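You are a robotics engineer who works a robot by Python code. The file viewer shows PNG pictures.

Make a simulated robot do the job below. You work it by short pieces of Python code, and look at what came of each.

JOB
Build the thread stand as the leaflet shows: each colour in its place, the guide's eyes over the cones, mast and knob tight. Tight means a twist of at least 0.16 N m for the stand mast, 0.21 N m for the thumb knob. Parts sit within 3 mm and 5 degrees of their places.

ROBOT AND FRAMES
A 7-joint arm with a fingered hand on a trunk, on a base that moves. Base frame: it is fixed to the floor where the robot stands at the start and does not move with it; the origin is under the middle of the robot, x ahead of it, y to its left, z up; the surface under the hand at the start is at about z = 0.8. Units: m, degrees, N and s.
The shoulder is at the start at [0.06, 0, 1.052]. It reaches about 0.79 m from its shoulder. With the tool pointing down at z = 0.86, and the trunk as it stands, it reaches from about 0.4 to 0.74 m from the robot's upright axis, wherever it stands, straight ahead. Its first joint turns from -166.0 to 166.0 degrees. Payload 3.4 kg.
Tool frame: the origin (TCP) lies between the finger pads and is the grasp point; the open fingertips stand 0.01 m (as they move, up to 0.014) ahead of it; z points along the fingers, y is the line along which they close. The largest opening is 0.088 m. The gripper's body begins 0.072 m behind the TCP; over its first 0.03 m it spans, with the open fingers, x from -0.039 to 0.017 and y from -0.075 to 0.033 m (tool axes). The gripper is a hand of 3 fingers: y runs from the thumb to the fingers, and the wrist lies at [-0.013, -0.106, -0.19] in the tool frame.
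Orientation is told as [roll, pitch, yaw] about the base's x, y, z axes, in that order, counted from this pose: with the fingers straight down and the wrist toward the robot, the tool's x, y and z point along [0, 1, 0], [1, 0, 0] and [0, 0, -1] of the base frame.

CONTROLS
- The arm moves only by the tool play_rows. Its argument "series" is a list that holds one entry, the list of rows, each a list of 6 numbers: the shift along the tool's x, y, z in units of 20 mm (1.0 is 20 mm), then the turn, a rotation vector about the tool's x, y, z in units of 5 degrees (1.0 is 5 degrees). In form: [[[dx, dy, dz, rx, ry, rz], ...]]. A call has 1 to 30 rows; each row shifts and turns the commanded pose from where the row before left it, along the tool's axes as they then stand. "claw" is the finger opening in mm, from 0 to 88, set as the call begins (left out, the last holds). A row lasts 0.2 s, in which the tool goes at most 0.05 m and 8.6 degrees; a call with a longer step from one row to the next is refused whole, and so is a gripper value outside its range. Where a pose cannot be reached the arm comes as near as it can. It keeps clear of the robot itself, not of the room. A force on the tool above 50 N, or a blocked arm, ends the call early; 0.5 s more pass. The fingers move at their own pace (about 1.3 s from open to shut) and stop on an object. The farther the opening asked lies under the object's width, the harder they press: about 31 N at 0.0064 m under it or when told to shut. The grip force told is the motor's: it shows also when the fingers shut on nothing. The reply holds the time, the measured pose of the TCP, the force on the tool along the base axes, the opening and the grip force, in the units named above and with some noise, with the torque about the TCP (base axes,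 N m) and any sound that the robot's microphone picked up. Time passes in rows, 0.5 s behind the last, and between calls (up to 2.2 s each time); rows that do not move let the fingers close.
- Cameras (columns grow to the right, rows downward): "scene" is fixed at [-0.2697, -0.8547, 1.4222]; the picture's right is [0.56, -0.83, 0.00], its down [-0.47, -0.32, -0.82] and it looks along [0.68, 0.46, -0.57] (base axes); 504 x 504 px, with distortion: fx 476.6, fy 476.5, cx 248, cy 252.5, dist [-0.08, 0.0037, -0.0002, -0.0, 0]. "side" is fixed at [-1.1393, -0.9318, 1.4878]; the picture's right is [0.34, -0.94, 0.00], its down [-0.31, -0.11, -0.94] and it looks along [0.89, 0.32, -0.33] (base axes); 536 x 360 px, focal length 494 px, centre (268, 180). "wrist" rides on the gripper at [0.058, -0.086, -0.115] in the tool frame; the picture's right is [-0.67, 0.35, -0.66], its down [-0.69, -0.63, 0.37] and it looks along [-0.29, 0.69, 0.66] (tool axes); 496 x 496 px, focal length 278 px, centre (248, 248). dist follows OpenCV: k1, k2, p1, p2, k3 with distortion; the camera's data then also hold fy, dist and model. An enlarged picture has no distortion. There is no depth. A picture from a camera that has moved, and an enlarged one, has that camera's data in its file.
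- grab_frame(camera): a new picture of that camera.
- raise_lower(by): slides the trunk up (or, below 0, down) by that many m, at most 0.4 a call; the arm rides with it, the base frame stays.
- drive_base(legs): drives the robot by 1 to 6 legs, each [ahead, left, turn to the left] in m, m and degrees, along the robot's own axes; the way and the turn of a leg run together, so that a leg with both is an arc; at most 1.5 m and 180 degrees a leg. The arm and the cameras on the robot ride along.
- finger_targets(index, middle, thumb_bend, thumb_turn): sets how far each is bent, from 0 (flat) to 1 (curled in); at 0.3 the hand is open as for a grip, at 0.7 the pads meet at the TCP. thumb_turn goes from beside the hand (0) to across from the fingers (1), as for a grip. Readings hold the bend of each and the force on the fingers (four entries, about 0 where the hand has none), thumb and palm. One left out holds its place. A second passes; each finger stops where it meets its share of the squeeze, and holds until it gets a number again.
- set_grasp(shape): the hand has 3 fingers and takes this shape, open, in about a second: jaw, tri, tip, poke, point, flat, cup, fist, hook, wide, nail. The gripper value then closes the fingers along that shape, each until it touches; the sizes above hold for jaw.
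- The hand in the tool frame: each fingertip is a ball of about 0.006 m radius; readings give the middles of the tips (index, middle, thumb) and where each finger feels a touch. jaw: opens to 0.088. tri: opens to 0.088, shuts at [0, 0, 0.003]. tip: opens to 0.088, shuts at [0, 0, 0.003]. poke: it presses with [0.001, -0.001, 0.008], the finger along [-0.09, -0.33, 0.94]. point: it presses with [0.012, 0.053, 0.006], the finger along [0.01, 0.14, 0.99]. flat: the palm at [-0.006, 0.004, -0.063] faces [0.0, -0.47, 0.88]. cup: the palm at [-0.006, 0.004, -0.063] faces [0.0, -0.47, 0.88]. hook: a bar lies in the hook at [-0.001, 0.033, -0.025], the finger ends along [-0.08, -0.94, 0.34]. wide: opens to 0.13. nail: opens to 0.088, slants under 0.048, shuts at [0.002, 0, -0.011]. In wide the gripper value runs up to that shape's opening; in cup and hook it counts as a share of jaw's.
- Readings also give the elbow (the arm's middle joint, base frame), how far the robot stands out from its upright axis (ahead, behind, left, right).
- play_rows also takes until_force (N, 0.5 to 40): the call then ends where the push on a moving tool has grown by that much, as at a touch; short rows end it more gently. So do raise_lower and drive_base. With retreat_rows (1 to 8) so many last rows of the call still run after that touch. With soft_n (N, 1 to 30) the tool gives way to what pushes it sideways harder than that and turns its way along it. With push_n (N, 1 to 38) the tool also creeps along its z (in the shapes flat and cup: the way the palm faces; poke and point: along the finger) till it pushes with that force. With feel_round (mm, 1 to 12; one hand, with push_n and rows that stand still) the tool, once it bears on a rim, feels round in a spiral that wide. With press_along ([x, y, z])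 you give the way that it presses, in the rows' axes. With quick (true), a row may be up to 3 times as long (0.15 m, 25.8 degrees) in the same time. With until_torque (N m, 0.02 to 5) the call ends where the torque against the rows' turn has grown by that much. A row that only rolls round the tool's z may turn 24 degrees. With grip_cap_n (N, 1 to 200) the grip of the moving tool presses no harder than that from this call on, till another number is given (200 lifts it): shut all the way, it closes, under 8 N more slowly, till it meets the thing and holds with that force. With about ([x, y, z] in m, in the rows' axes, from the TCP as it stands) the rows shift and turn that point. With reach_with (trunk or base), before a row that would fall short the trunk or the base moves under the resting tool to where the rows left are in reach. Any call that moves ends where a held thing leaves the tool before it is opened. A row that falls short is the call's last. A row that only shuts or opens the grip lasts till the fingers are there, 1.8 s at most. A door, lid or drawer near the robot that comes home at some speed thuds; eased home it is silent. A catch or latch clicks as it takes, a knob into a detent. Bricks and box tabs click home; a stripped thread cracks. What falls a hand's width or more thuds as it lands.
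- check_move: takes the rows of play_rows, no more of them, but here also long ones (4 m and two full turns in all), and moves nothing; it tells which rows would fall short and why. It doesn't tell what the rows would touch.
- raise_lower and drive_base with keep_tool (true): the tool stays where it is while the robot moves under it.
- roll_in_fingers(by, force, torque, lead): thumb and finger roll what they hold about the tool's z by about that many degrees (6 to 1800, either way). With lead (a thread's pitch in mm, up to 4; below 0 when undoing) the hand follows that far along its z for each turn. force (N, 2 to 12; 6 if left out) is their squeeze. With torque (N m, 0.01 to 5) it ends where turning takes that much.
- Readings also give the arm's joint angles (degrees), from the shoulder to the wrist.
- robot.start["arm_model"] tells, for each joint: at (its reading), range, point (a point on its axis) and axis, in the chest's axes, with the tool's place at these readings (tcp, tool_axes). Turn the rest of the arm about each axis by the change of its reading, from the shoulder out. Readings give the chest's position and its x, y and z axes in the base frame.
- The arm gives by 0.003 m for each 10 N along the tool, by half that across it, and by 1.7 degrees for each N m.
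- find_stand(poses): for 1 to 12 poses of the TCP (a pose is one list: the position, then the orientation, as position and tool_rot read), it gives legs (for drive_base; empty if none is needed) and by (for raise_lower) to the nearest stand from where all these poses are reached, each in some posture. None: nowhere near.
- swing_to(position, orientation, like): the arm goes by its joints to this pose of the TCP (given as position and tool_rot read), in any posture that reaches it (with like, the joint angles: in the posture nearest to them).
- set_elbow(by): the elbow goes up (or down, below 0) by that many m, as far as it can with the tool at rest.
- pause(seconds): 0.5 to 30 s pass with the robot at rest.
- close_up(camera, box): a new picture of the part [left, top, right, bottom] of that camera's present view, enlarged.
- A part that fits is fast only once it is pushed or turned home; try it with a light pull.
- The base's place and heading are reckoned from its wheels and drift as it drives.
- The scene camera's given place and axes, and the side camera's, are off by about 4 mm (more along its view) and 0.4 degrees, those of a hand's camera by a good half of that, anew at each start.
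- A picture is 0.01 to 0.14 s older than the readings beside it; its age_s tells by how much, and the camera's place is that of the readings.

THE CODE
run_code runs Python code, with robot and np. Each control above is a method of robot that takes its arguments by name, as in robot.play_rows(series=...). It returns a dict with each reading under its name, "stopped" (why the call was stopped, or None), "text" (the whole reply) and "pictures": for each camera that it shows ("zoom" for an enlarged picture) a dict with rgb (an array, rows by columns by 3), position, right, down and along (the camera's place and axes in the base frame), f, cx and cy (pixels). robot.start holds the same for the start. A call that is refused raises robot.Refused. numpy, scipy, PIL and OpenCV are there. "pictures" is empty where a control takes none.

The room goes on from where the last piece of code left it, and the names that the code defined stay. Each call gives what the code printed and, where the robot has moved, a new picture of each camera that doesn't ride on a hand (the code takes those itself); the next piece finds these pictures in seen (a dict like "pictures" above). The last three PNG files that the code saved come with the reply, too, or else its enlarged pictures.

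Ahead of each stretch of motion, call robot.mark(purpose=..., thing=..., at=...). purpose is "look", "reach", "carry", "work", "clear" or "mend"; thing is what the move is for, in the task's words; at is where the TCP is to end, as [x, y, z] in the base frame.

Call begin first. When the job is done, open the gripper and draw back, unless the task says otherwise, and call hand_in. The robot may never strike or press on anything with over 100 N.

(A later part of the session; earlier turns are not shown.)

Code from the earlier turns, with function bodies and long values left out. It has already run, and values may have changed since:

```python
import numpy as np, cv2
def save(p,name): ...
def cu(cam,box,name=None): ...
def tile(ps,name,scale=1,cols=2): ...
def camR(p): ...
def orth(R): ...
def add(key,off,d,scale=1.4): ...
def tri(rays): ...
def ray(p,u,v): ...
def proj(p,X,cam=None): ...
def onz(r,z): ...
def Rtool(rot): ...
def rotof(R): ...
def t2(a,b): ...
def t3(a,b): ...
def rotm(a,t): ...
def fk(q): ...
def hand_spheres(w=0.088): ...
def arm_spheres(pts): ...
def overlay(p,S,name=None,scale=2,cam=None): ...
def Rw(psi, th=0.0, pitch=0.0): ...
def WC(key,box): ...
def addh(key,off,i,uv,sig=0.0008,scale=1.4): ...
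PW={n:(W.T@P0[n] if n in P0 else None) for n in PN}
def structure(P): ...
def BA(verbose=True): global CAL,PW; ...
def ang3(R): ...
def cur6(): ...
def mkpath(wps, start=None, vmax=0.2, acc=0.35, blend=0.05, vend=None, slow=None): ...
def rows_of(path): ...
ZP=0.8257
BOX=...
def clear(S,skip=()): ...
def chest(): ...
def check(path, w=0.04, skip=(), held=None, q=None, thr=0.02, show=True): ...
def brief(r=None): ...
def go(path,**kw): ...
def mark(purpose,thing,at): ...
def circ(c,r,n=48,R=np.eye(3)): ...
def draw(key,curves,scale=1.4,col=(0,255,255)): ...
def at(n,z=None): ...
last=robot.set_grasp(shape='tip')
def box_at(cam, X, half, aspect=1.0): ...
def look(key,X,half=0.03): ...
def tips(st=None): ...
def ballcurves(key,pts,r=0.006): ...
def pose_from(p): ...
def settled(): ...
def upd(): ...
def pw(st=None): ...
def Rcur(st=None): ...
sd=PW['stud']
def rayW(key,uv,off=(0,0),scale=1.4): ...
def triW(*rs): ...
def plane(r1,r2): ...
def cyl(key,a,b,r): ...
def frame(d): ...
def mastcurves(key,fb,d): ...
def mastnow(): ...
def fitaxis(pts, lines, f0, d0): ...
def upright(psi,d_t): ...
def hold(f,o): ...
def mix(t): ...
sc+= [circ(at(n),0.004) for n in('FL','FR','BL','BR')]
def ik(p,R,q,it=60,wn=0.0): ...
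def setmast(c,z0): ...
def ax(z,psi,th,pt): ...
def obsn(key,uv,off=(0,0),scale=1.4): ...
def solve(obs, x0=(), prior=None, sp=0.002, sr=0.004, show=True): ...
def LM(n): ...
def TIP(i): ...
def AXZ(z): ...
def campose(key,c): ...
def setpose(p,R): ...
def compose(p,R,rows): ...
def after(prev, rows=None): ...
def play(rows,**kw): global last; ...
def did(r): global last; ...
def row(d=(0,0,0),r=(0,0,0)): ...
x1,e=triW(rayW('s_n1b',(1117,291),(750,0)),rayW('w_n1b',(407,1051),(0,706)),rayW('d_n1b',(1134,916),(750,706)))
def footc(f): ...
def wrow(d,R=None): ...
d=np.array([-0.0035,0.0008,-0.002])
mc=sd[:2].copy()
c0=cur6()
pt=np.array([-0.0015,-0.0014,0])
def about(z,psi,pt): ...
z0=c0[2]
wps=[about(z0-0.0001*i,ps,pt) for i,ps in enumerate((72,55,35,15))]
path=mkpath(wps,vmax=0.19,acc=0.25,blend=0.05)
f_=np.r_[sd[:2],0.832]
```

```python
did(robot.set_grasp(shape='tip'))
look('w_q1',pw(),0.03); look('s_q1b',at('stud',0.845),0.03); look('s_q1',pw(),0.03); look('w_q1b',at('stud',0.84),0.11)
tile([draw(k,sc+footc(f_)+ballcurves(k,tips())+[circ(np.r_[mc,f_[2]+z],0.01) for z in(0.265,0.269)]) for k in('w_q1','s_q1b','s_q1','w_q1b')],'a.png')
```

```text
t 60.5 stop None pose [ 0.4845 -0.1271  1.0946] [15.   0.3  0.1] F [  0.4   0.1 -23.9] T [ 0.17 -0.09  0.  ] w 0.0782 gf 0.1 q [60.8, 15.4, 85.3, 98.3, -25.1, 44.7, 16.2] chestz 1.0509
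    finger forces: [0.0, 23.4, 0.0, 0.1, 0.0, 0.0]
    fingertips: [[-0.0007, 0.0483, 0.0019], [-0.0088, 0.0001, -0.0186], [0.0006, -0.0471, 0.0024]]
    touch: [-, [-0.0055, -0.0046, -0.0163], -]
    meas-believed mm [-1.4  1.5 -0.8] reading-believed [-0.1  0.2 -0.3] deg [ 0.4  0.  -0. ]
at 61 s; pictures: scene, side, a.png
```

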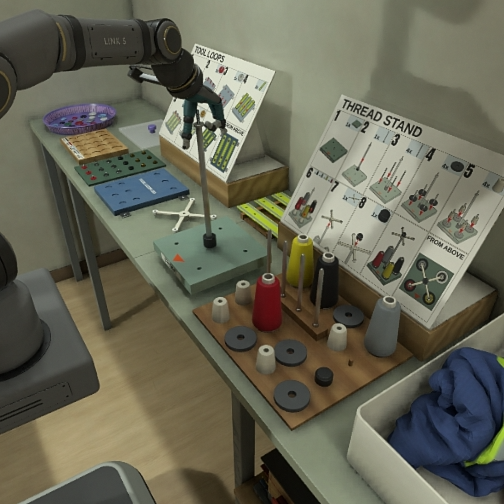

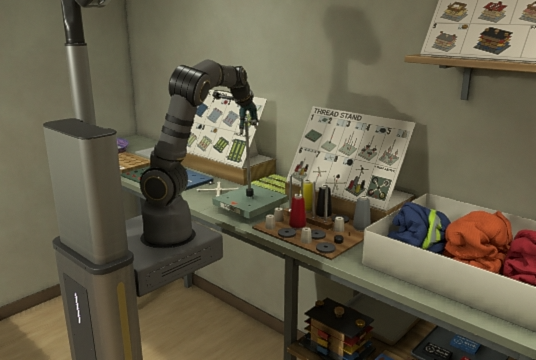

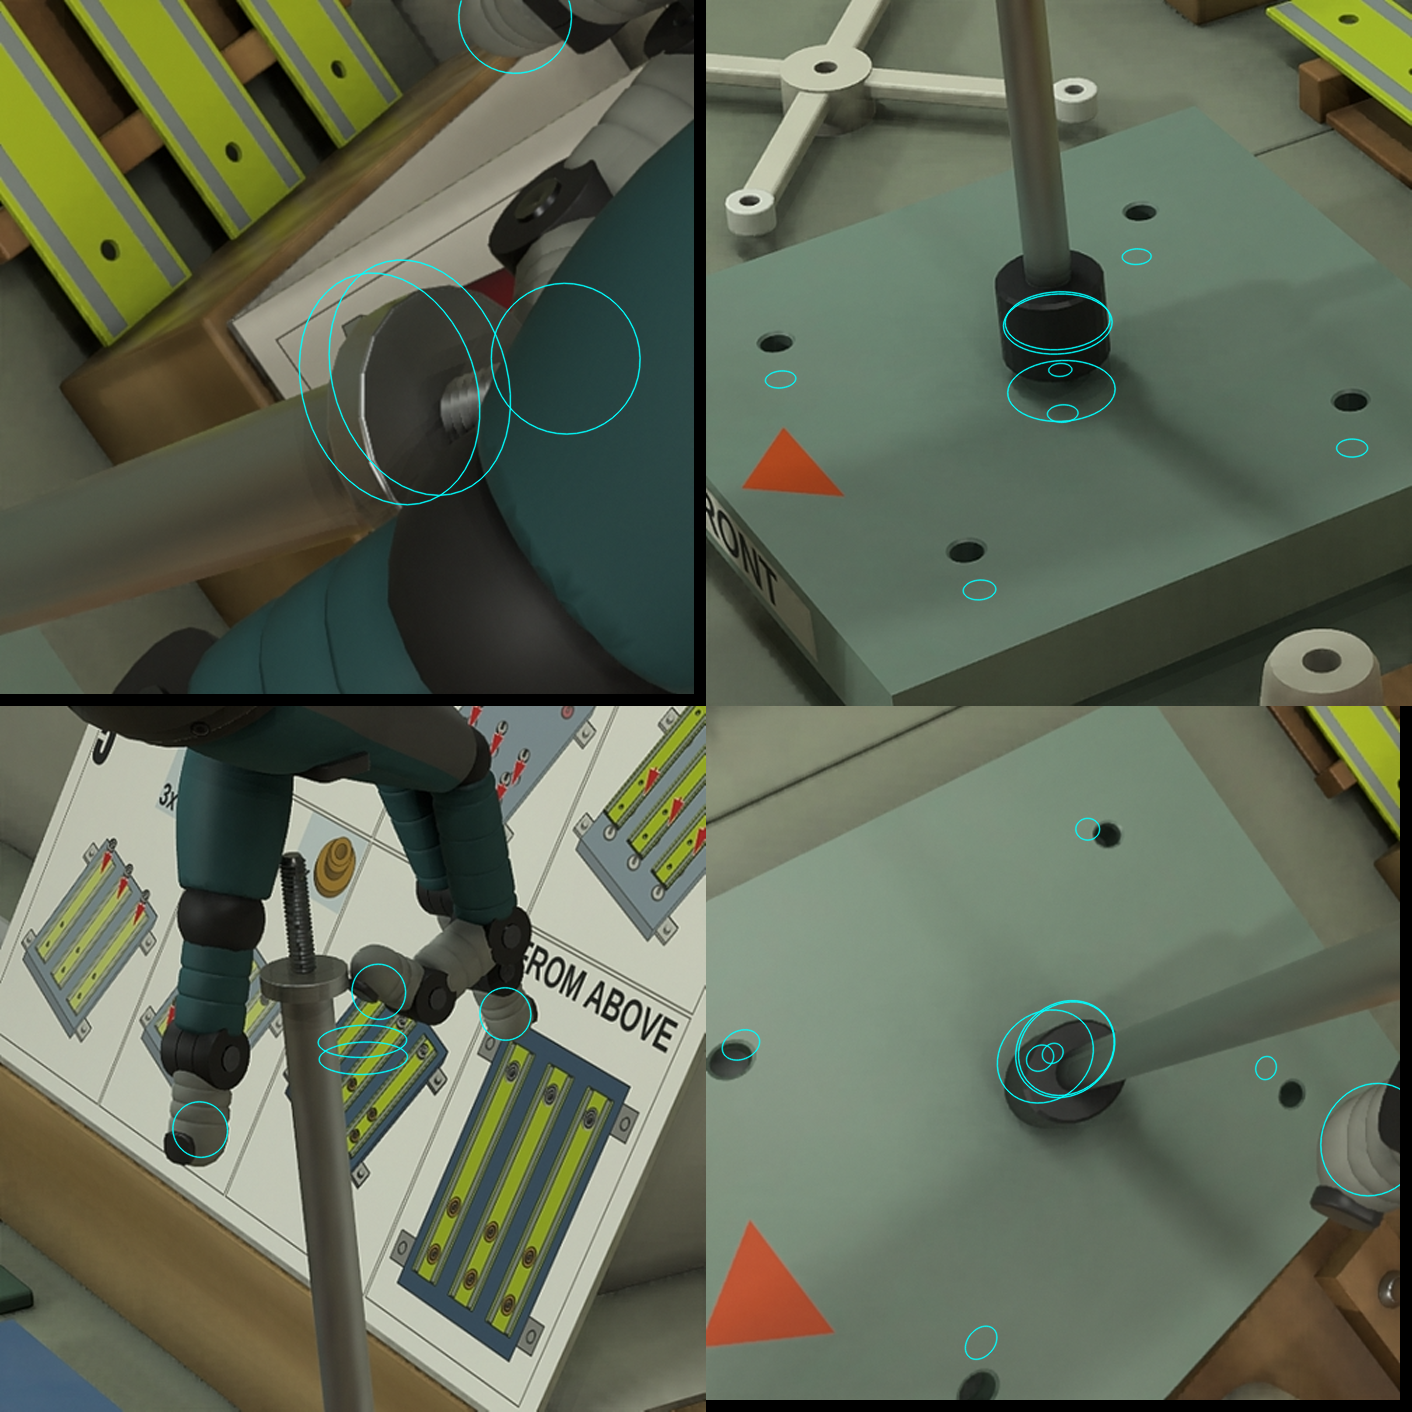

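```python
print(last['bend'])
mark('mend','stand mast',pw())
did(robot.finger_targets(middle=0.35)); print(last['bend'])
look('w_r1',pw(),0.04); look('s_r1b',at('stud',0.835),0.09); look('s_r1',pw(),0.03); look('w_r1b',at('stud',0.84),0.11)
tile([draw(k,sc+footc(f_)+ballcurves(k,tips())+[circ(np.r_[mc,f_[2]+z],0.01) for z in(0.265,0.269)]) for k in('w_r1','s_r1b','s_r1','w_r1b')],'a.png')
```

```text
[0.32, 0.8, 0.34, 0.98]
t 63.3 stop None pose [ 0.4832 -0.1291  1.1012] [14.9  0.   0. ] F [ 0.   0.2 -0.4] T [0.02 0.01 0.  ] w 0.0849 gf 0.0 q [61.0, 15.3, 85.6, 97.4, -24.9, 45.6, 15.9] chestz 1.0515
    mean force: [0.13, -0.44, -7.57]
    finger forces: [0.0, 0.0, 0.1, 0.0, 0.0, 0.1]
    fingertips: [[0.0021, 0.0503, 0.0018], [-0.0102, 0.0398, 0.0015], [0.0, -0.0499, 0.0013]]
    meas-believed mm [-1.4  1.5 -0.8] reading-believed [ 0.   1.6 -0.8] deg [ 0.4  0.  -0. ]
[0.3, 0.4, 0.36, 0.98]
at 63 s; pictures: scene, side, a.png
```

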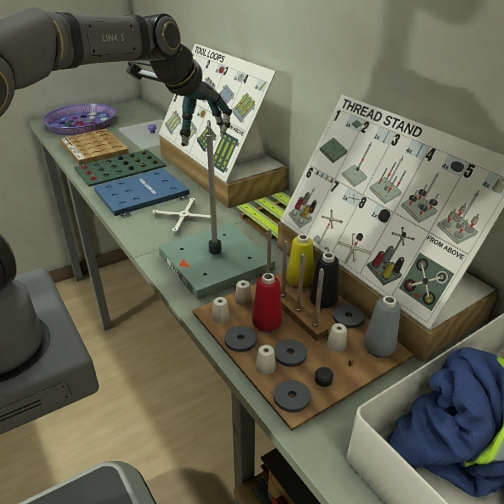

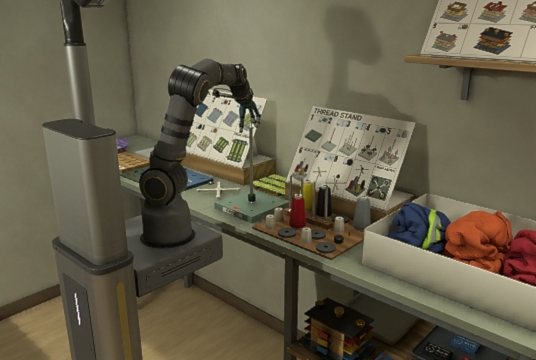

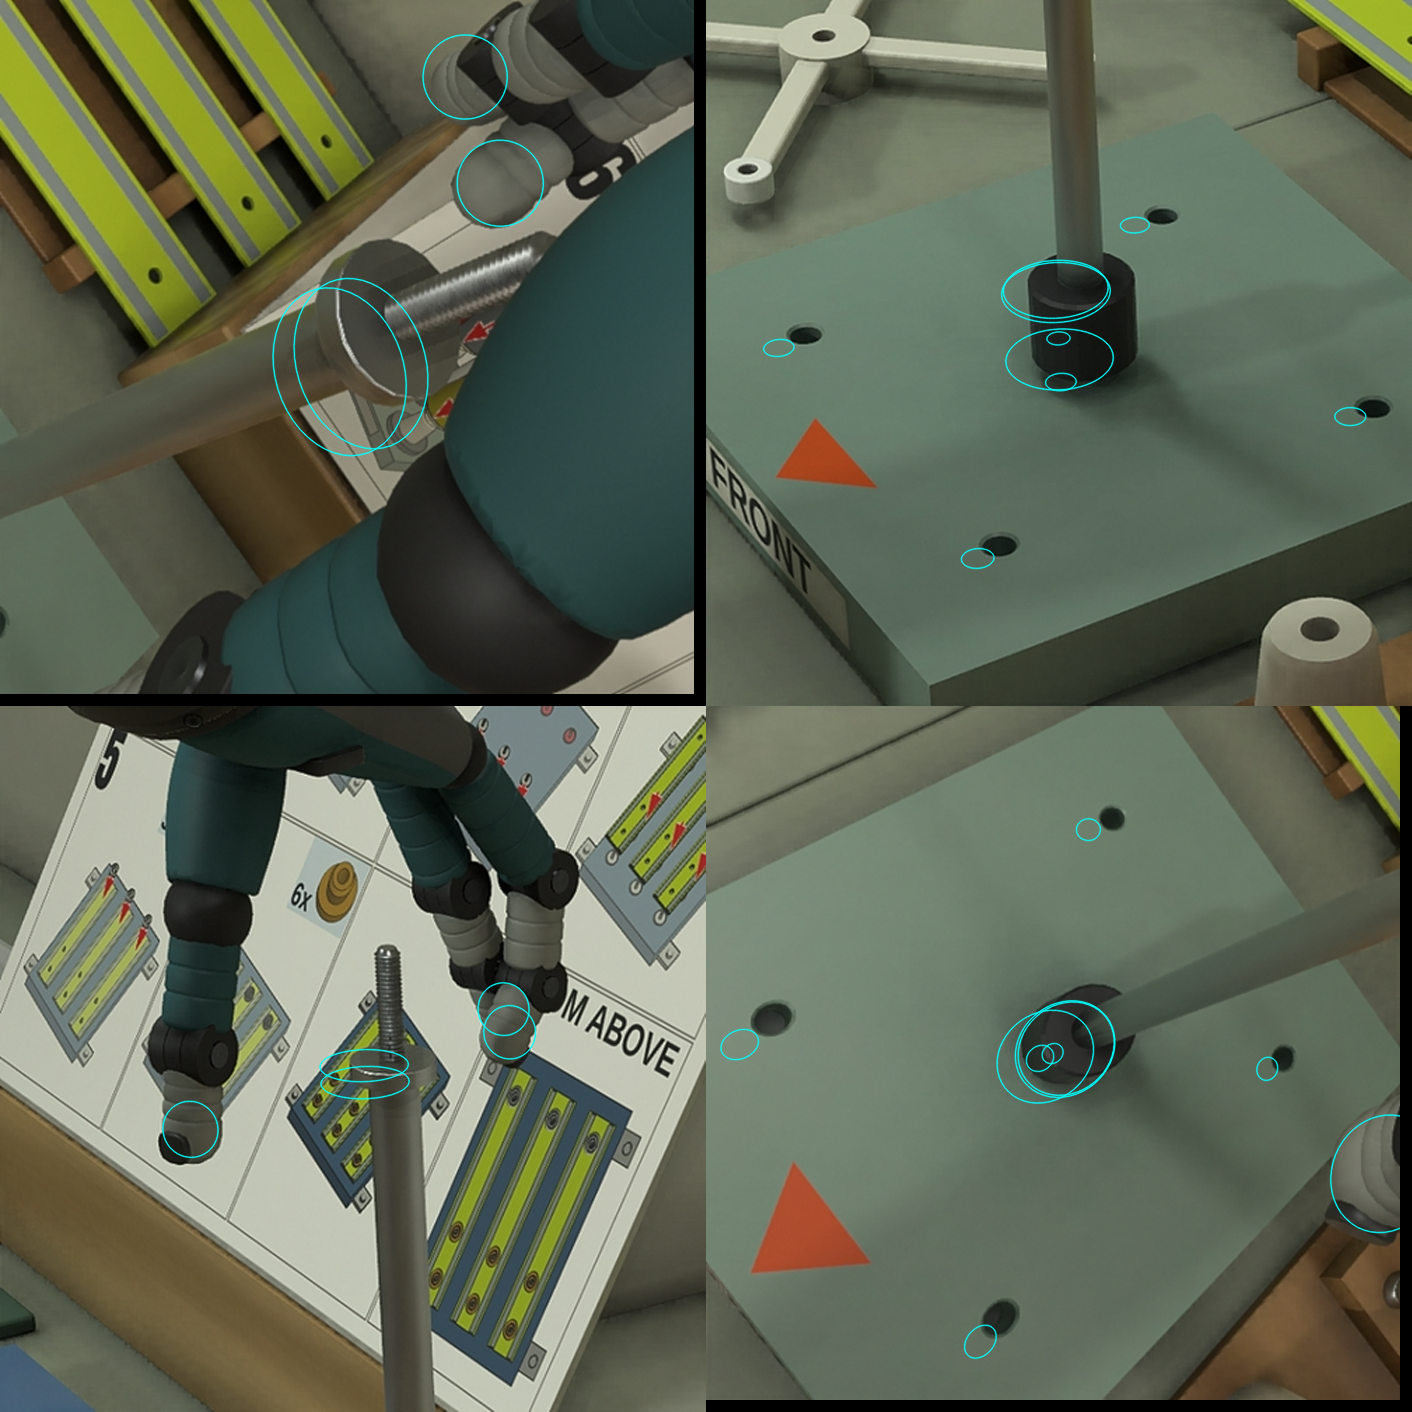

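```python
HL={n:(PW[n]-PW['stud'])[:2] for n in('FL','FR','BL','BR')}
def PLT(n,z=ZP): 
    def f(x,p,R):
        c_,s_=np.cos(x[2]),np.sin(x[2]); h=HL.get(n,np.zeros(2)); return np.r_[x[:2]+[c_*h[0]-s_*h[1],s_*h[0]+c_*h[1]],z]
    return f
ob=[(obsn('s_r1b',uv,(706,0)),PLT(n),2e-4) for n,uv in dict(FL=(804.5,334.5),BL=(1161.5,215.5),BR=(1373.5,407),FR=(999.5,545.5)).items()]
ob+=[(obsn('w_r1b',uv,(706,706)),PLT(n),3e-4) for n,uv in dict(FL=(773,1018),BL=(1112,818),BR=(1283,1057.5),FR=(1000,1317)).items()]
ob+=[(obsn('w_r1',(386,320)),lambda x,p,R:np.r_[x[:2],x[3]],4e-4),(obsn('s_r1',(391,1060),(0,706)),lambda x,p,R:np.r_[x[:2],x[3]],4e-4),(obsn('s_r1',(191,1130),(0,706)),TIP(2),8e-4)]
x,p,R=solve(ob,[*sd[:2],0,1.1]); print(x,np.degrees(x[2]),x[:2]-sd[:2],p,'collar top in tool',R.T@(np.r_[x[:2],x[3]]-p))
```

```text
hand err mm [ 0.3 -0.1  0. ] deg [0.18 0.07 0.31] res [ 0.2  0.  -0.   0.  -0.2  0.1 -0.  -0.1  0.   0.2 -0.1  0.  -0.1 -0.1  0.1 -0.1  0.3  0.   0.3  0.1  0.3 -0.1]
[ 0.4921 -0.1307 -0.0147  1.1001] -0.8444005478730707 [0.0079 0.0011] [ 0.4835 -0.1291  1.1012] collar top in tool [-0.0037  0.0079  0.001 ]
at 63 s; pictures: none, as the robot has not moved
```

```python
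setpose(p,R)
PW0={k:v.copy() for k,v in PW.items()}
for n in HL: PW[n]=PLT(n)(x,0,0)
PW['stud']=np.r_[x[:2],0.8396]; sd=PW['stud']; mc=sd[:2].copy(); PANG=np.degrees(x[2]); zcol=x[3]
BOX['plate']=((0.3965,-0.227,0.8),(0.588,-0.0345,ZP)); setmast(mc,ZP+0.005)
sc=[circ(at(n),0.004) for n in('FL','FR','BL','BR')]
mark('reach','stand mast',about(zcol+0.001,15,np.array([0.0008,-0.0008,0])))
go(mkpath([about(zcol+0.022,15,np.array([0.004,-0.0008,0]))],vmax=0.08))
play([[0]*6],claw=32)
go(mkpath([about(zcol+0.006,15,np.array([0.002,-0.0008,0])),about(zcol+0.0008,15,np.array([0.001,-0.0008,0]))],vmax=0.06))
look('w_s1',pw(),0.03); look('s_s1',pw(),0.03)
tile([draw(k,sc+ballcurves(k,tips())+[circ(np.r_[mc,zcol+z],0.01) for z in(0,-0.004)]) for k in('w_s1','s_s1')],'a.png')
```

```text
t 64.5 stop None pose [ 0.4939 -0.1343  1.1221] [15.  0.  0.] F [ 0.  -0.3  0. ] T [ 0.01 -0.03  0.  ] w 0.0849 gf 0.1 q [56.1, 17.0, 81.9, 91.6, -26.3, 49.8, 15.3] chestz 1.0515
    finger forces: [0.1, 0.0, 0.0, 0.1, 0.0, 0.0]
    fingertips: [[0.0021, 0.0503, 0.0018], [-0.0095, 0.0451, 0.003], [0.0, -0.0499, 0.0013]]
    joints allow a turn about the tool's z of: [100.0, -90.0]
    meas-believed mm [0.1 1.  0.4] reading-believed [-1.4  1.3 -0.2] deg [-0.2 -0.2 -0.2]
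t 66.1 stop None pose [ 0.4939 -0.1343  1.1221] [15.  0.  0.] F [ 0.2  0.1 -0.1] T [-0.02 -0.01 -0.01] w 0.031 gf 0.1 q [56.2, 17.0, 82.0, 91.6, -26.2, 49.8, 15.2] chestz 1.0515
    mean force: [-0.36, 0.12, -0.05]
    finger forces: [0.1, 0.0, 0.1, 0.1, 0.0, 0.0]
    fingertips: [[0.0008, 0.0207, 0.0043], [-0.0086, -0.0038, -0.0398], [0.0, -0.0232, 0.002]]
    joints allow a turn about the tool's z of: [100.0, -90.0]
    meas-believed mm [-0.   0.9  0.3] reading-believed [-1.5  1.1 -0.2] deg [-0.2 -0.2 -0.2]
t 67.3 stop None pose [ 0.4931 -0.1314  1.1009] [15.  0.  0.] F [-0.3  0.2  1.1] T [-0.   -0.02  0.  ] w 0.03 gf 0.1 q [55.2, 16.9, 80.4, 95.1, -27.1, 46.2, 16.7] chestz 1.0515
    finger forces: [0.0, 0.2, 0.0, 0.0, 0.0, 0.0]
    fingertips: [[0.0008, 0.0207, 0.0043], [-0.0086, -0.0038, -0.0398], [0.0006, -0.0225, 0.0032]]
    joints allow a turn about the tool's z of: [100.0, -100.0]
    meas-believed mm [-1.2  1.5 -1. ] reading-believed [ 0.4  1.5 -0.5] deg [-0.1 -0.3 -0.1]
at 67 s; pictures: scene, side, a.png
```

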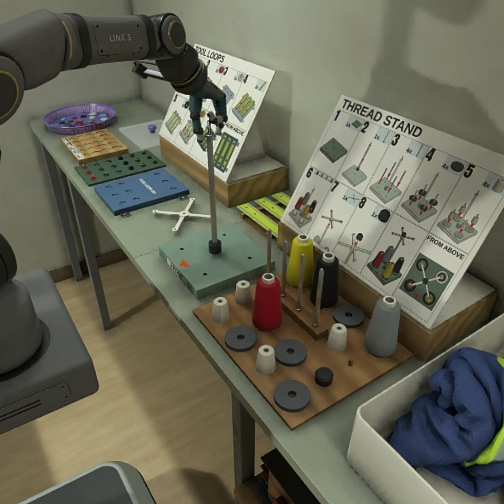

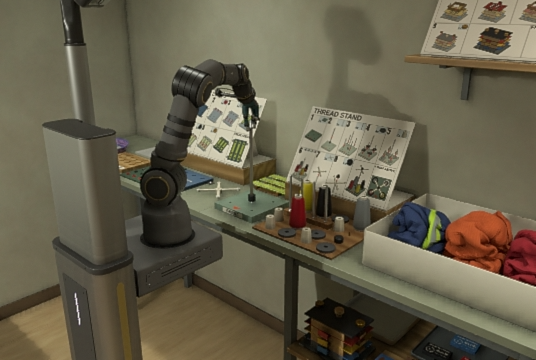

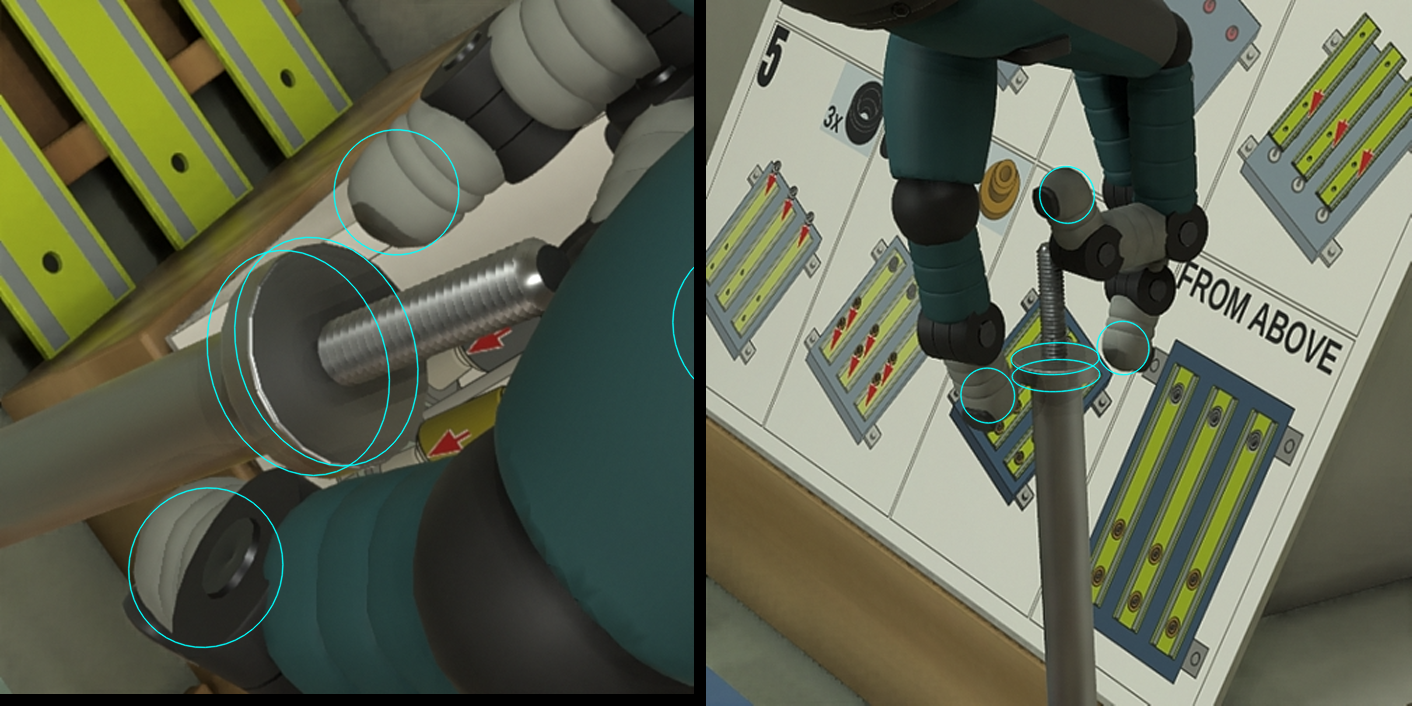

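```python
mark('work','stand mast',pw()-[0,0,0.005])
look('s_t0',at('stud',0.84),0.03)
did(robot.roll_in_fingers(by=360,force=6,torque=0.25,lead=1.25))
look('w_s2',pw(),0.03); look('s_s2',pw(),0.03); look('s_t1b',at('stud',0.84),0.03)
f_=np.r_[mc,0.8315]
tile([draw(k,sc+footc(f_)+ballcurves(k,tips())+[circ(np.r_[mc,zcol+z],0.01) for z in(0,-0.004)]) for k in('w_s2','s_s2','s_t0','s_t1b')],'a.png')
```

```text
t 90.0 stop None pose [ 0.4938 -0.1311  1.1016] [15.  -0.  -0.2] F [-0.1 -0.3 -0.1] T [ 0.03 -0.02  0.  ] w 0.0185 gf 0.1 q [55.3, 16.8, 80.4, 95.3, -27.1, 46.0, 16.8] chestz 1.0515
    mean force: [0.31, -0.3, 0.07]
    finger forces: [0.0, 0.0, 0.1, 0.0, 0.0, 0.1]
    fingertips: [[0.0068, 0.0147, 0.0045], [-0.0068, -0.0031, -0.0426], [-0.0059, -0.0192, 0.0026]]
    fingers rolled: 363.0
    strokes: 10
    meas-believed mm [-1.2  1.5 -1. ] reading-believed [-1.1  1.8 -1.7] deg [-0.1 -0.3 -0.1]
at 90 s; pictures: scene, side, a.png
```

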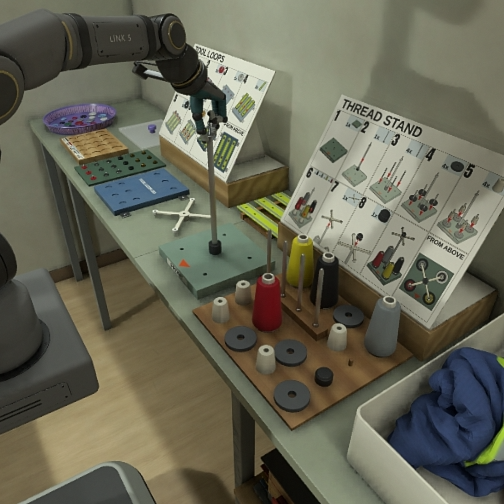

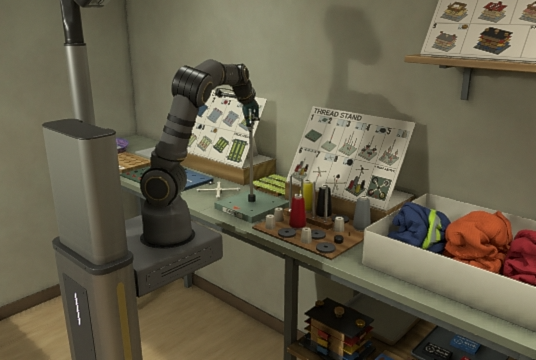

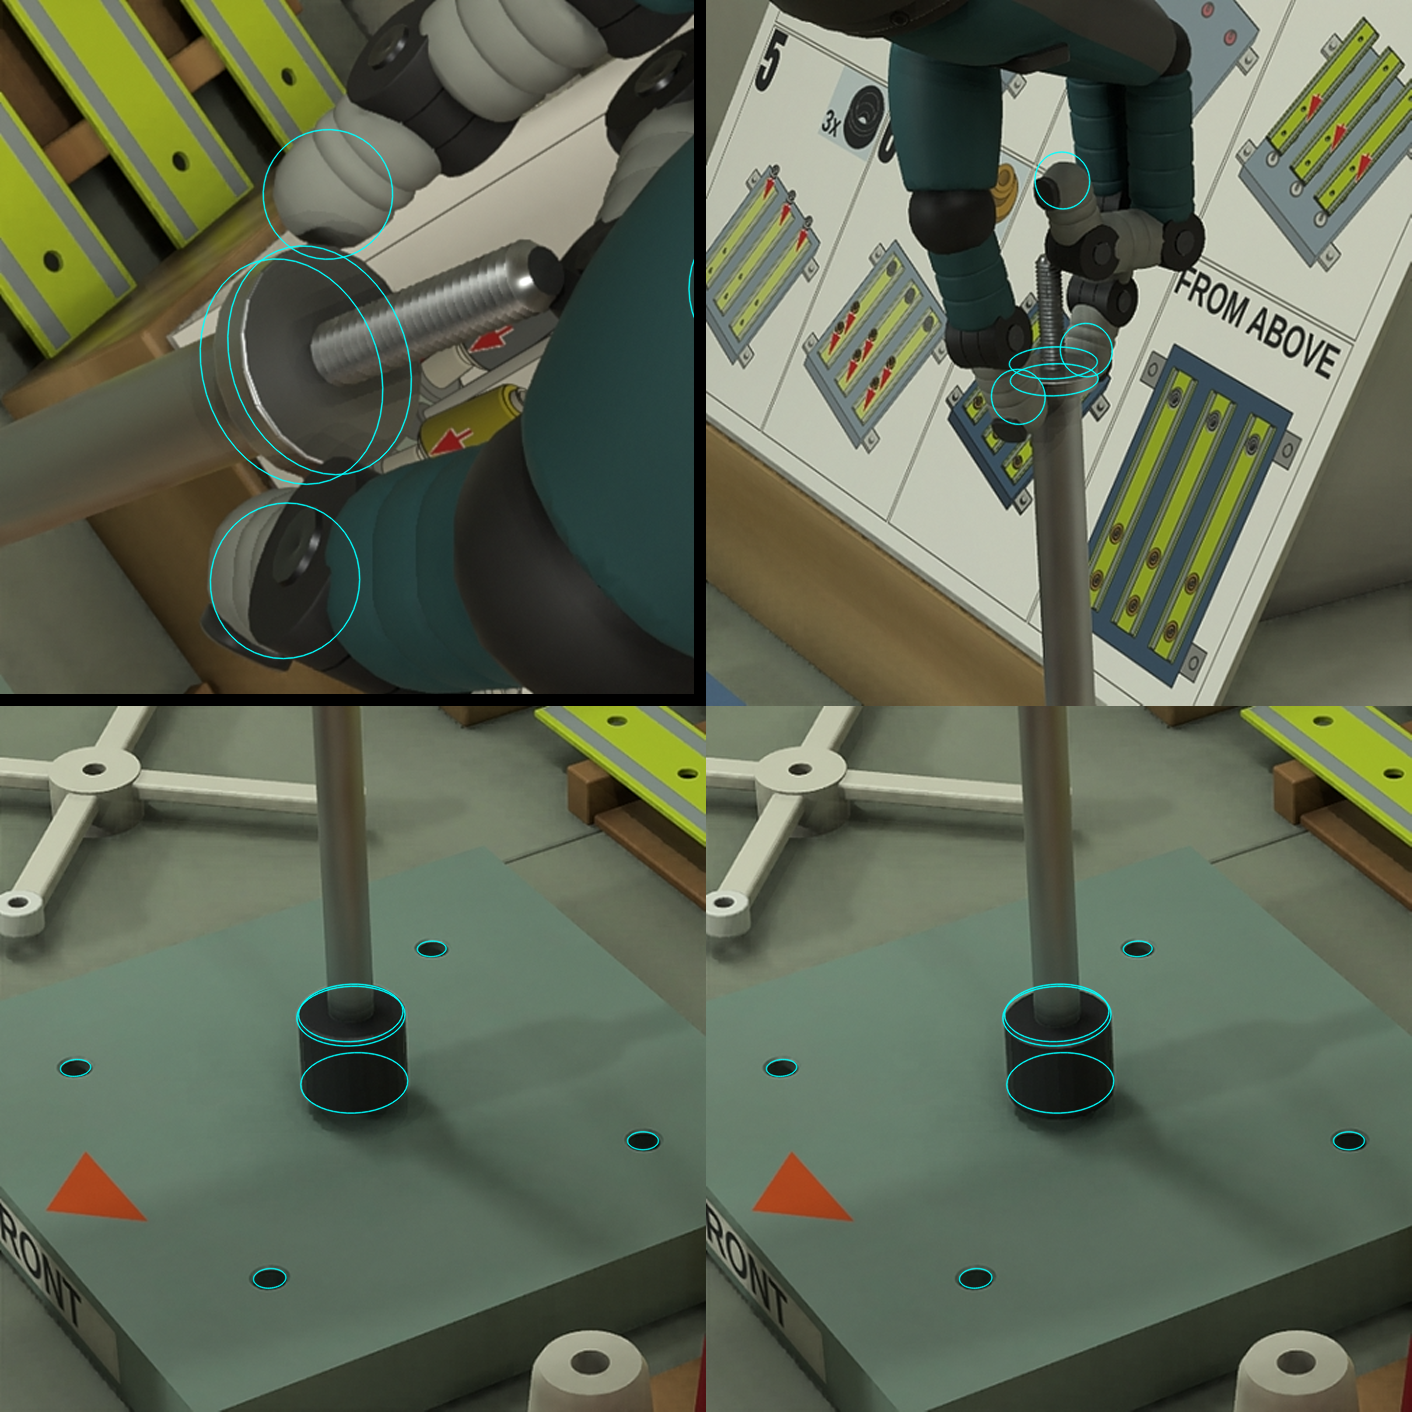

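```python
setpose(np.array([0.4931,-0.1314,1.09965]),Rw(15))
def roll(**kw):
    global last
    prev=dict(last); last=robot.roll_in_fingers(**kw)
    rolled=float(last.get('fingers rolled',0)); after(prev,[row([0,0,rolled/360*kw.get('lead',0)/1000])])
    if np.abs(last['meas'][3]-last['pose'][3])>1: print('yaw changed',last['meas'])
roll(by=1080,force=6,torque=0.25,lead=1.25)
look('w_s3',pw(),0.03); look('s_s3',pw(),0.03); look('d_t3b',at('stud',0.84),0.03); look('s_t3b',at('stud',0.84),0.03)
f_=np.r_[mc,ZP]
tile([draw(k,sc+footc(f_)+ballcurves(k,tips())+[circ(np.r_[mc,ZP+0.269+z],0.01) for z in(0,-0.004)]) for k in('w_s3','s_s3','d_t3b','s_t3b')],'a.png')
```

```text
t 151.6 stop None pose [ 0.4931 -0.1314  1.096 ] [15.  0.  0.] F [-0.2 -1.1  0.6] T [ 0.03 -0.01 -0.01] w 0.0238 gf 0.0 q [55.4, 16.8, 80.3, 96.0, -27.1, 45.3, 16.9] chestz 1.0515
    mean force: [-1.45, 0.25, -0.06]
    finger forces: [0.1, 0.5, 0.0, 0.1, 0.0, 0.1]
    fingertips: [[0.0045, 0.017, 0.0028], [-0.0068, -0.0031, -0.0426], [-0.0034, -0.0184, 0.0029]]
    touch: [-, [-0.0025, -0.0013, -0.0262], -]
    fingers rolled: 1065.0
    strokes: 30
    meas-believed mm [-0.7  1.3 -0. ] reading-believed [-0.6  0.1  0.1] deg [-0.  -0.2 -0.2]
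at 152 s; pictures: scene, side, a.png
```

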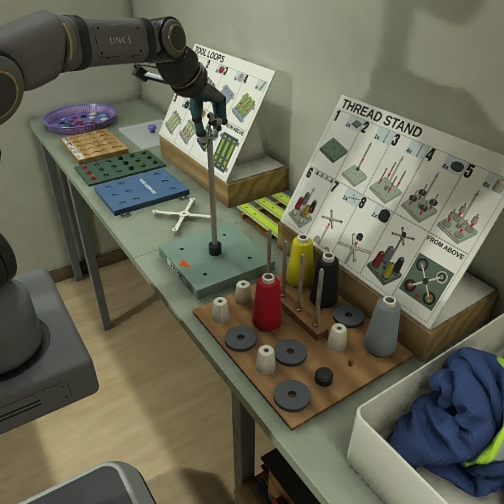

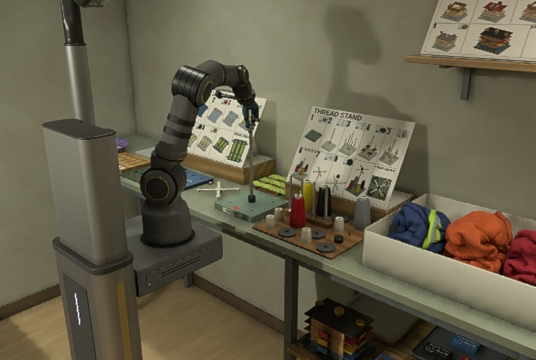

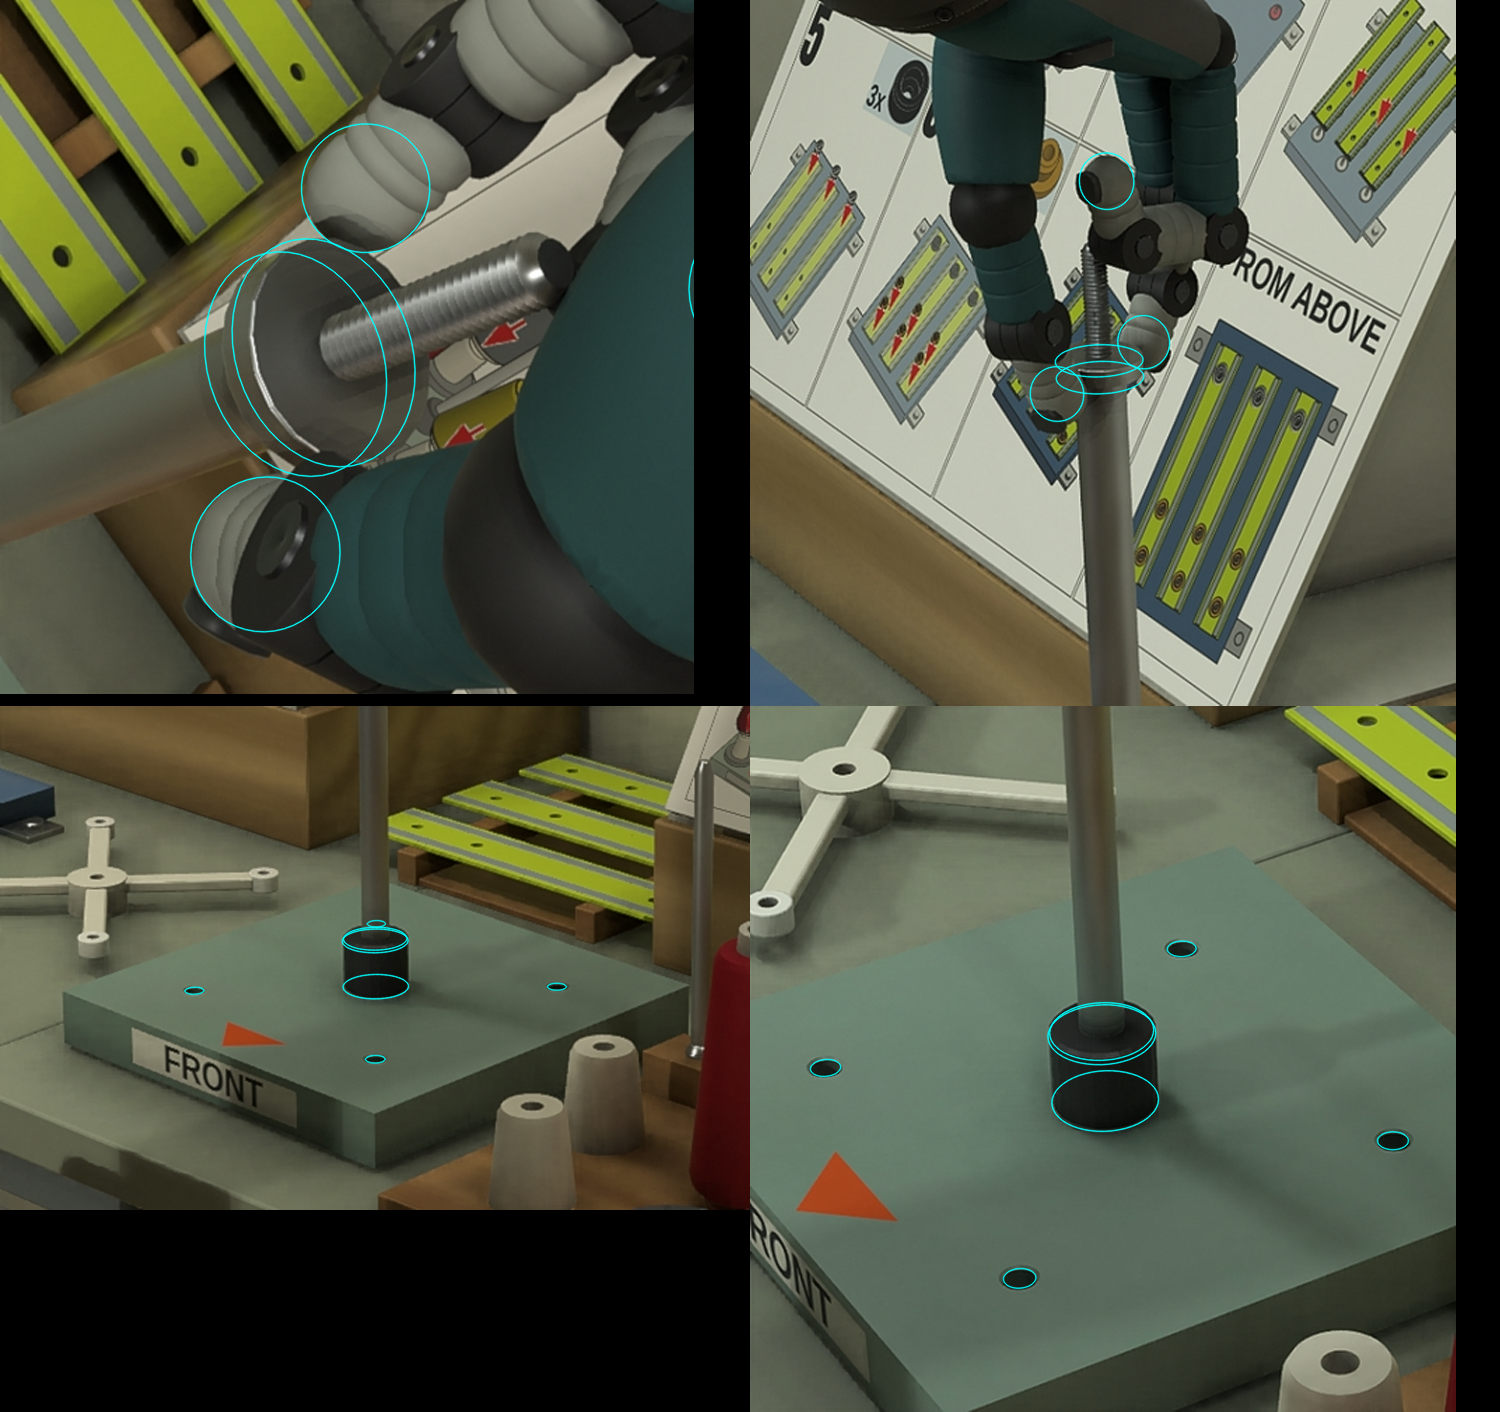

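```python
roll(by=720,force=6,torque=0.28,lead=0.3)
look('w_s4',pw(),0.03); look('s_s4',pw(),0.03); look('d_t4b',at('stud',0.84),0.03); look('s_t4b',at('stud',0.84),0.03)
tile([draw(k,sc+footc(f_)+ballcurves(k,tips())+[circ(np.r_[mc,ZP+0.269+z],0.01) for z in(0,-0.004)]) for k in('w_s4','s_s4','d_t4b','s_t4b')],'a.png')
```

```text
t 205.5 stop None pose [ 0.4931 -0.1314  1.0954] [15.  0.  0.] F [-0.6 -0.6  0.5] T [-0.01  0.02 -0.01] w 0.0209 gf 0.0 q [55.2, 16.8, 80.1, 96.1, -27.2, 45.2, 17.0] chestz 1.0515
    mean force: [-0.71, -0.74, 0.25]
    finger forces: [0.0, 0.4, 0.0, 0.0, 0.1, 0.0]
    fingertips: [[0.0057, 0.0164, 0.003], [-0.0068, -0.0031, -0.0426], [-0.0047, -0.0186, 0.0028]]
    touch: [-, [-0.0013, -0.0006, -0.0265], -]
    fingers rolled: 720.0
    strokes: 26
    meas-believed mm [-1.1  0.8 -0.5] reading-believed [0.9 1.4 0.4] deg [-0.2 -0.3 -0.2]
at 205 s; pictures: scene, side, a.png
```

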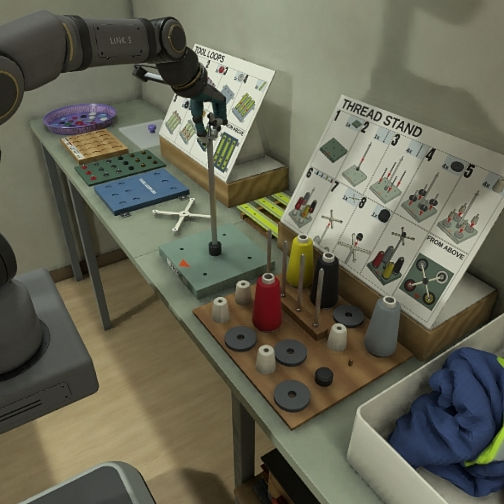

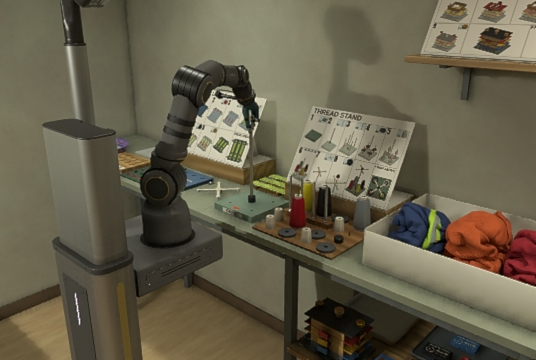

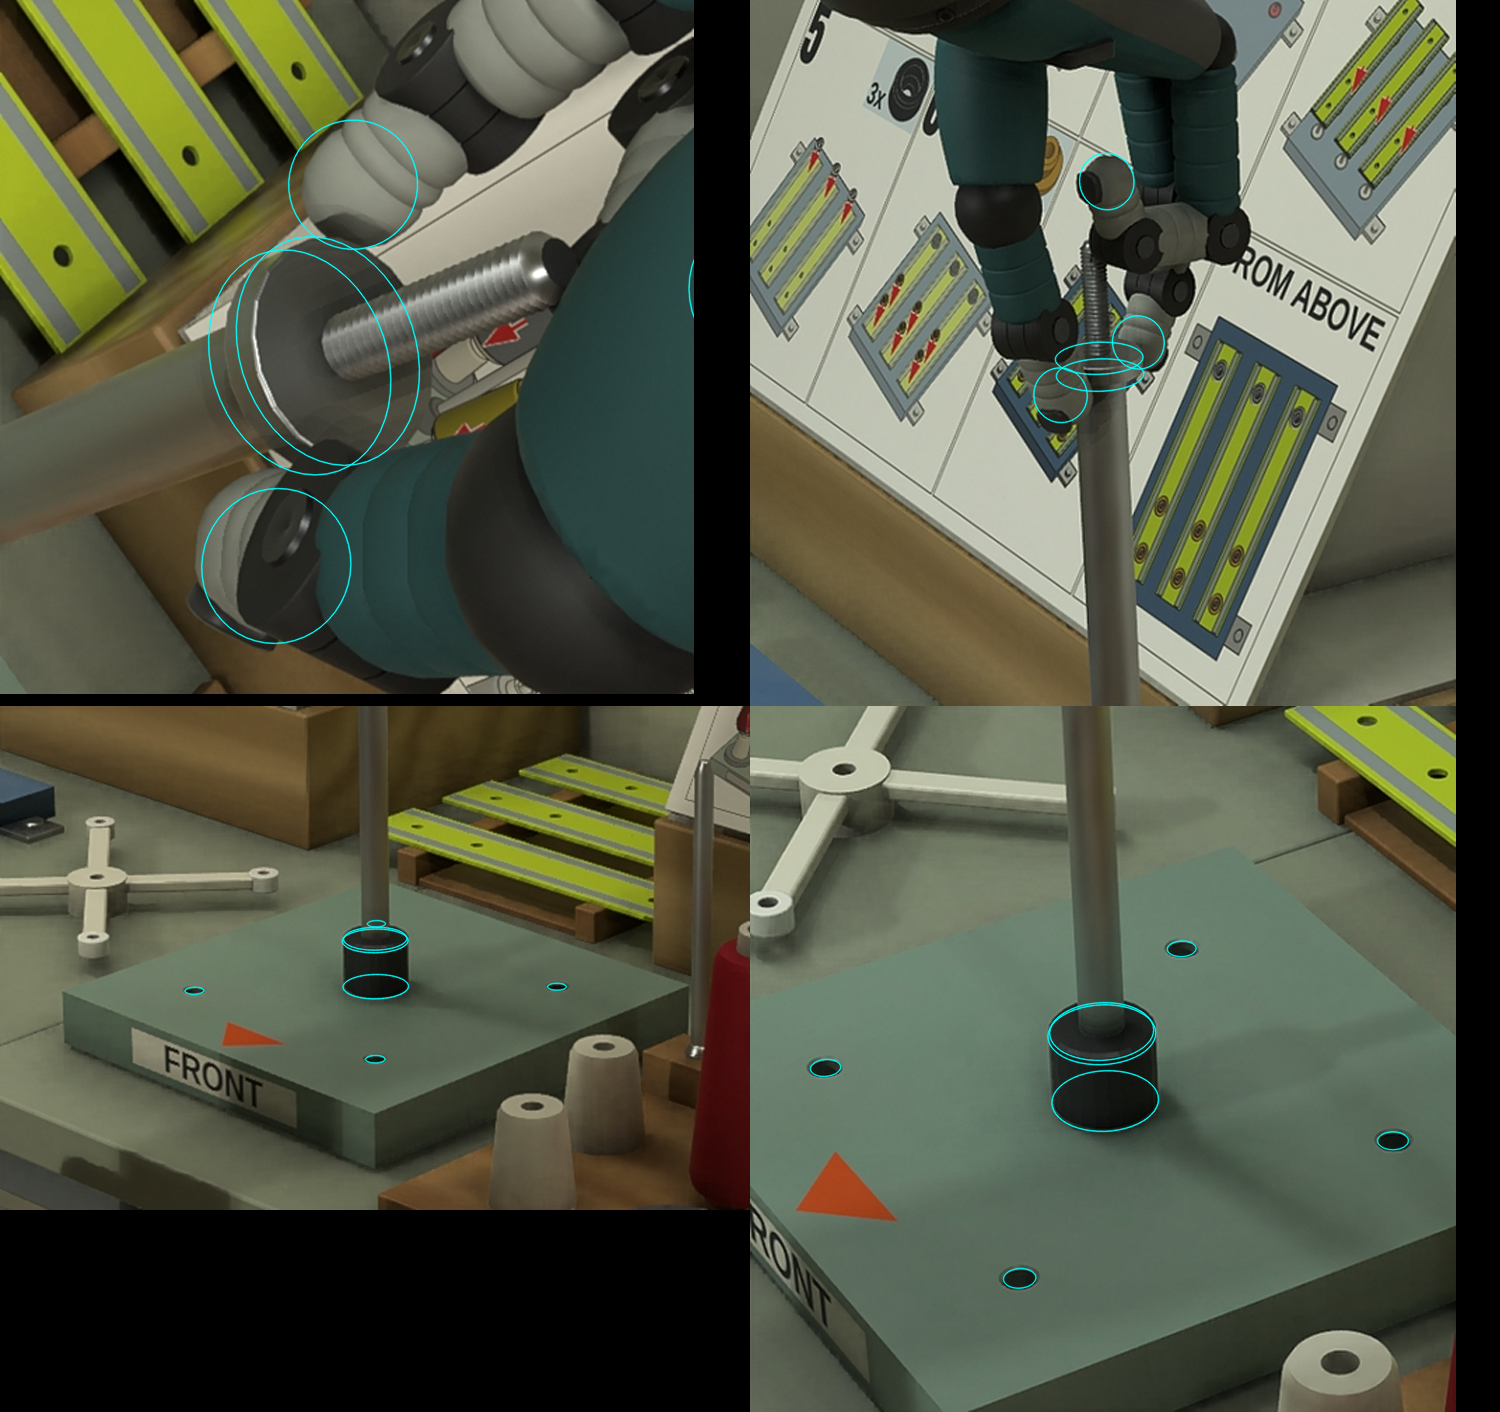

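```python
zcol=ZP+0.269; setmast(mc,ZP)
ob=[(obsn('w_s4',(343,343)),lambda x,p,R:np.r_[mc,zcol],3e-4),(obsn('s_s4',(1107,183),(750,0)),TIP(1),6e-4),(obsn('s_s4',(1060,398),(750,0)),TIP(2),6e-4)]
x,p,R=solve(ob,sp=0.001,sr=0.002); print(p,R.T@(np.r_[mc,zcol]-p)); setpose(p,R)
ptj=np.array([-0.001,-0.0013,0])
mark('reach','stand mast',about(zcol+0.0008,25,ptj))
go(mkpath([about(zcol+0.022,20,np.array([0.004,-0.0008,0]))],vmax=0.08),claw=32)
did(robot.set_grasp(shape='jaw'))
go(mkpath([about(zcol+0.012,25,ptj),about(zcol+0.0008,25,ptj)],vmax=0.04,acc=0.1),claw=30)
look('w_u1',pw(),0.03); look('s_u1',pw(),0.03)
tile([draw(k,sc+ballcurves(k,tips())+[circ(np.r_[mc,zcol+z],0.01) for z in(0,-0.004)]) for k in('w_u1','s_u1')],'a.png')
```

```text
hand err mm [-0.4  0.1 -0.7] deg [-0.    0.01  0.  ] res [-0.3  0.1 -0.4  0.4 -0.3  0.1]
[ 0.4927 -0.1313  1.0946] [ 0.0008 -0.0004 -0.0001]
t 206.7 stop None pose [ 0.4942 -0.1342  1.1167] [20.  0.  0.] F [-1.1 -0.1  0.9] T [-0.05  0.04 -0.01] w 0.031 gf 0.0 q [56.9, 19.6, 83.1, 91.8, -25.7, 49.1, 9.8] chestz 1.0515
    finger forces: [0.0, 0.0, 0.0, 0.0, 0.1, 0.0]
    fingertips: [[-0.0002, 0.0222, 0.0038], [-0.0073, -0.0037, -0.0401], [0.0004, -0.023, 0.0016]]
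    joints allow a turn about the tool's z of: [100.0, -90.0]
    meas-believed mm [-0.7  0.7 -0.1] reading-believed [-0.4  0.7 -0.5] deg [-0.4 -0.4 -0.2]
t 207.6 stop None pose [ 0.4943 -0.134   1.1167] [20.  0. -0.] F [-0.4  0.  -0.2] T [ 0.01  0.   -0.04] w 0.0809 gf 0.1 q [56.9, 19.5, 83.1, 91.8, -25.7, 49.1, 9.9] chestz 1.0515
    finger forces: [0.0, 0.0, 0.1, 0.0, 0.1, 0.0]
    fingertips: [[0.0051, 0.0478, 0.0041], [-0.0079, 0.044, 0.0045], [-0.0004, -0.0496, 0.002]]
    meas-believed mm [-0.7  0.7 -0.1] reading-believed [-0.4  0.7 -0.5] deg [-0.4 -0.4 -0.2]
t 209.8 stop None pose [ 0.4929 -0.1292  1.0955] [25.  0.  0.] F [-0.2 -0.2  0.6] T [-0.02 -0.01  0.  ] w 0.0299 gf 0.0 q [57.1, 23.6, 84.7, 94.5, -28.0, 46.7, 6.5] chestz 1.0516
    finger forces: [0.1, 0.0, 0.1, 0.0, 0.0, 0.1]
    fingertips: [[0.0049, 0.0204, 0.0029], [-0.0091, 0.0208, 0.0033], [0.0006, -0.0214, 0.0021]]
    joints allow a turn about the tool's z of: [110.0, -90.0]
    meas-believed mm [-1.6  1.5  0.8] reading-believed [-0.9  1.3  1.5] deg [ 0.  -0.4 -0.1]
at 210 s; pictures: scene, side, a.png
```

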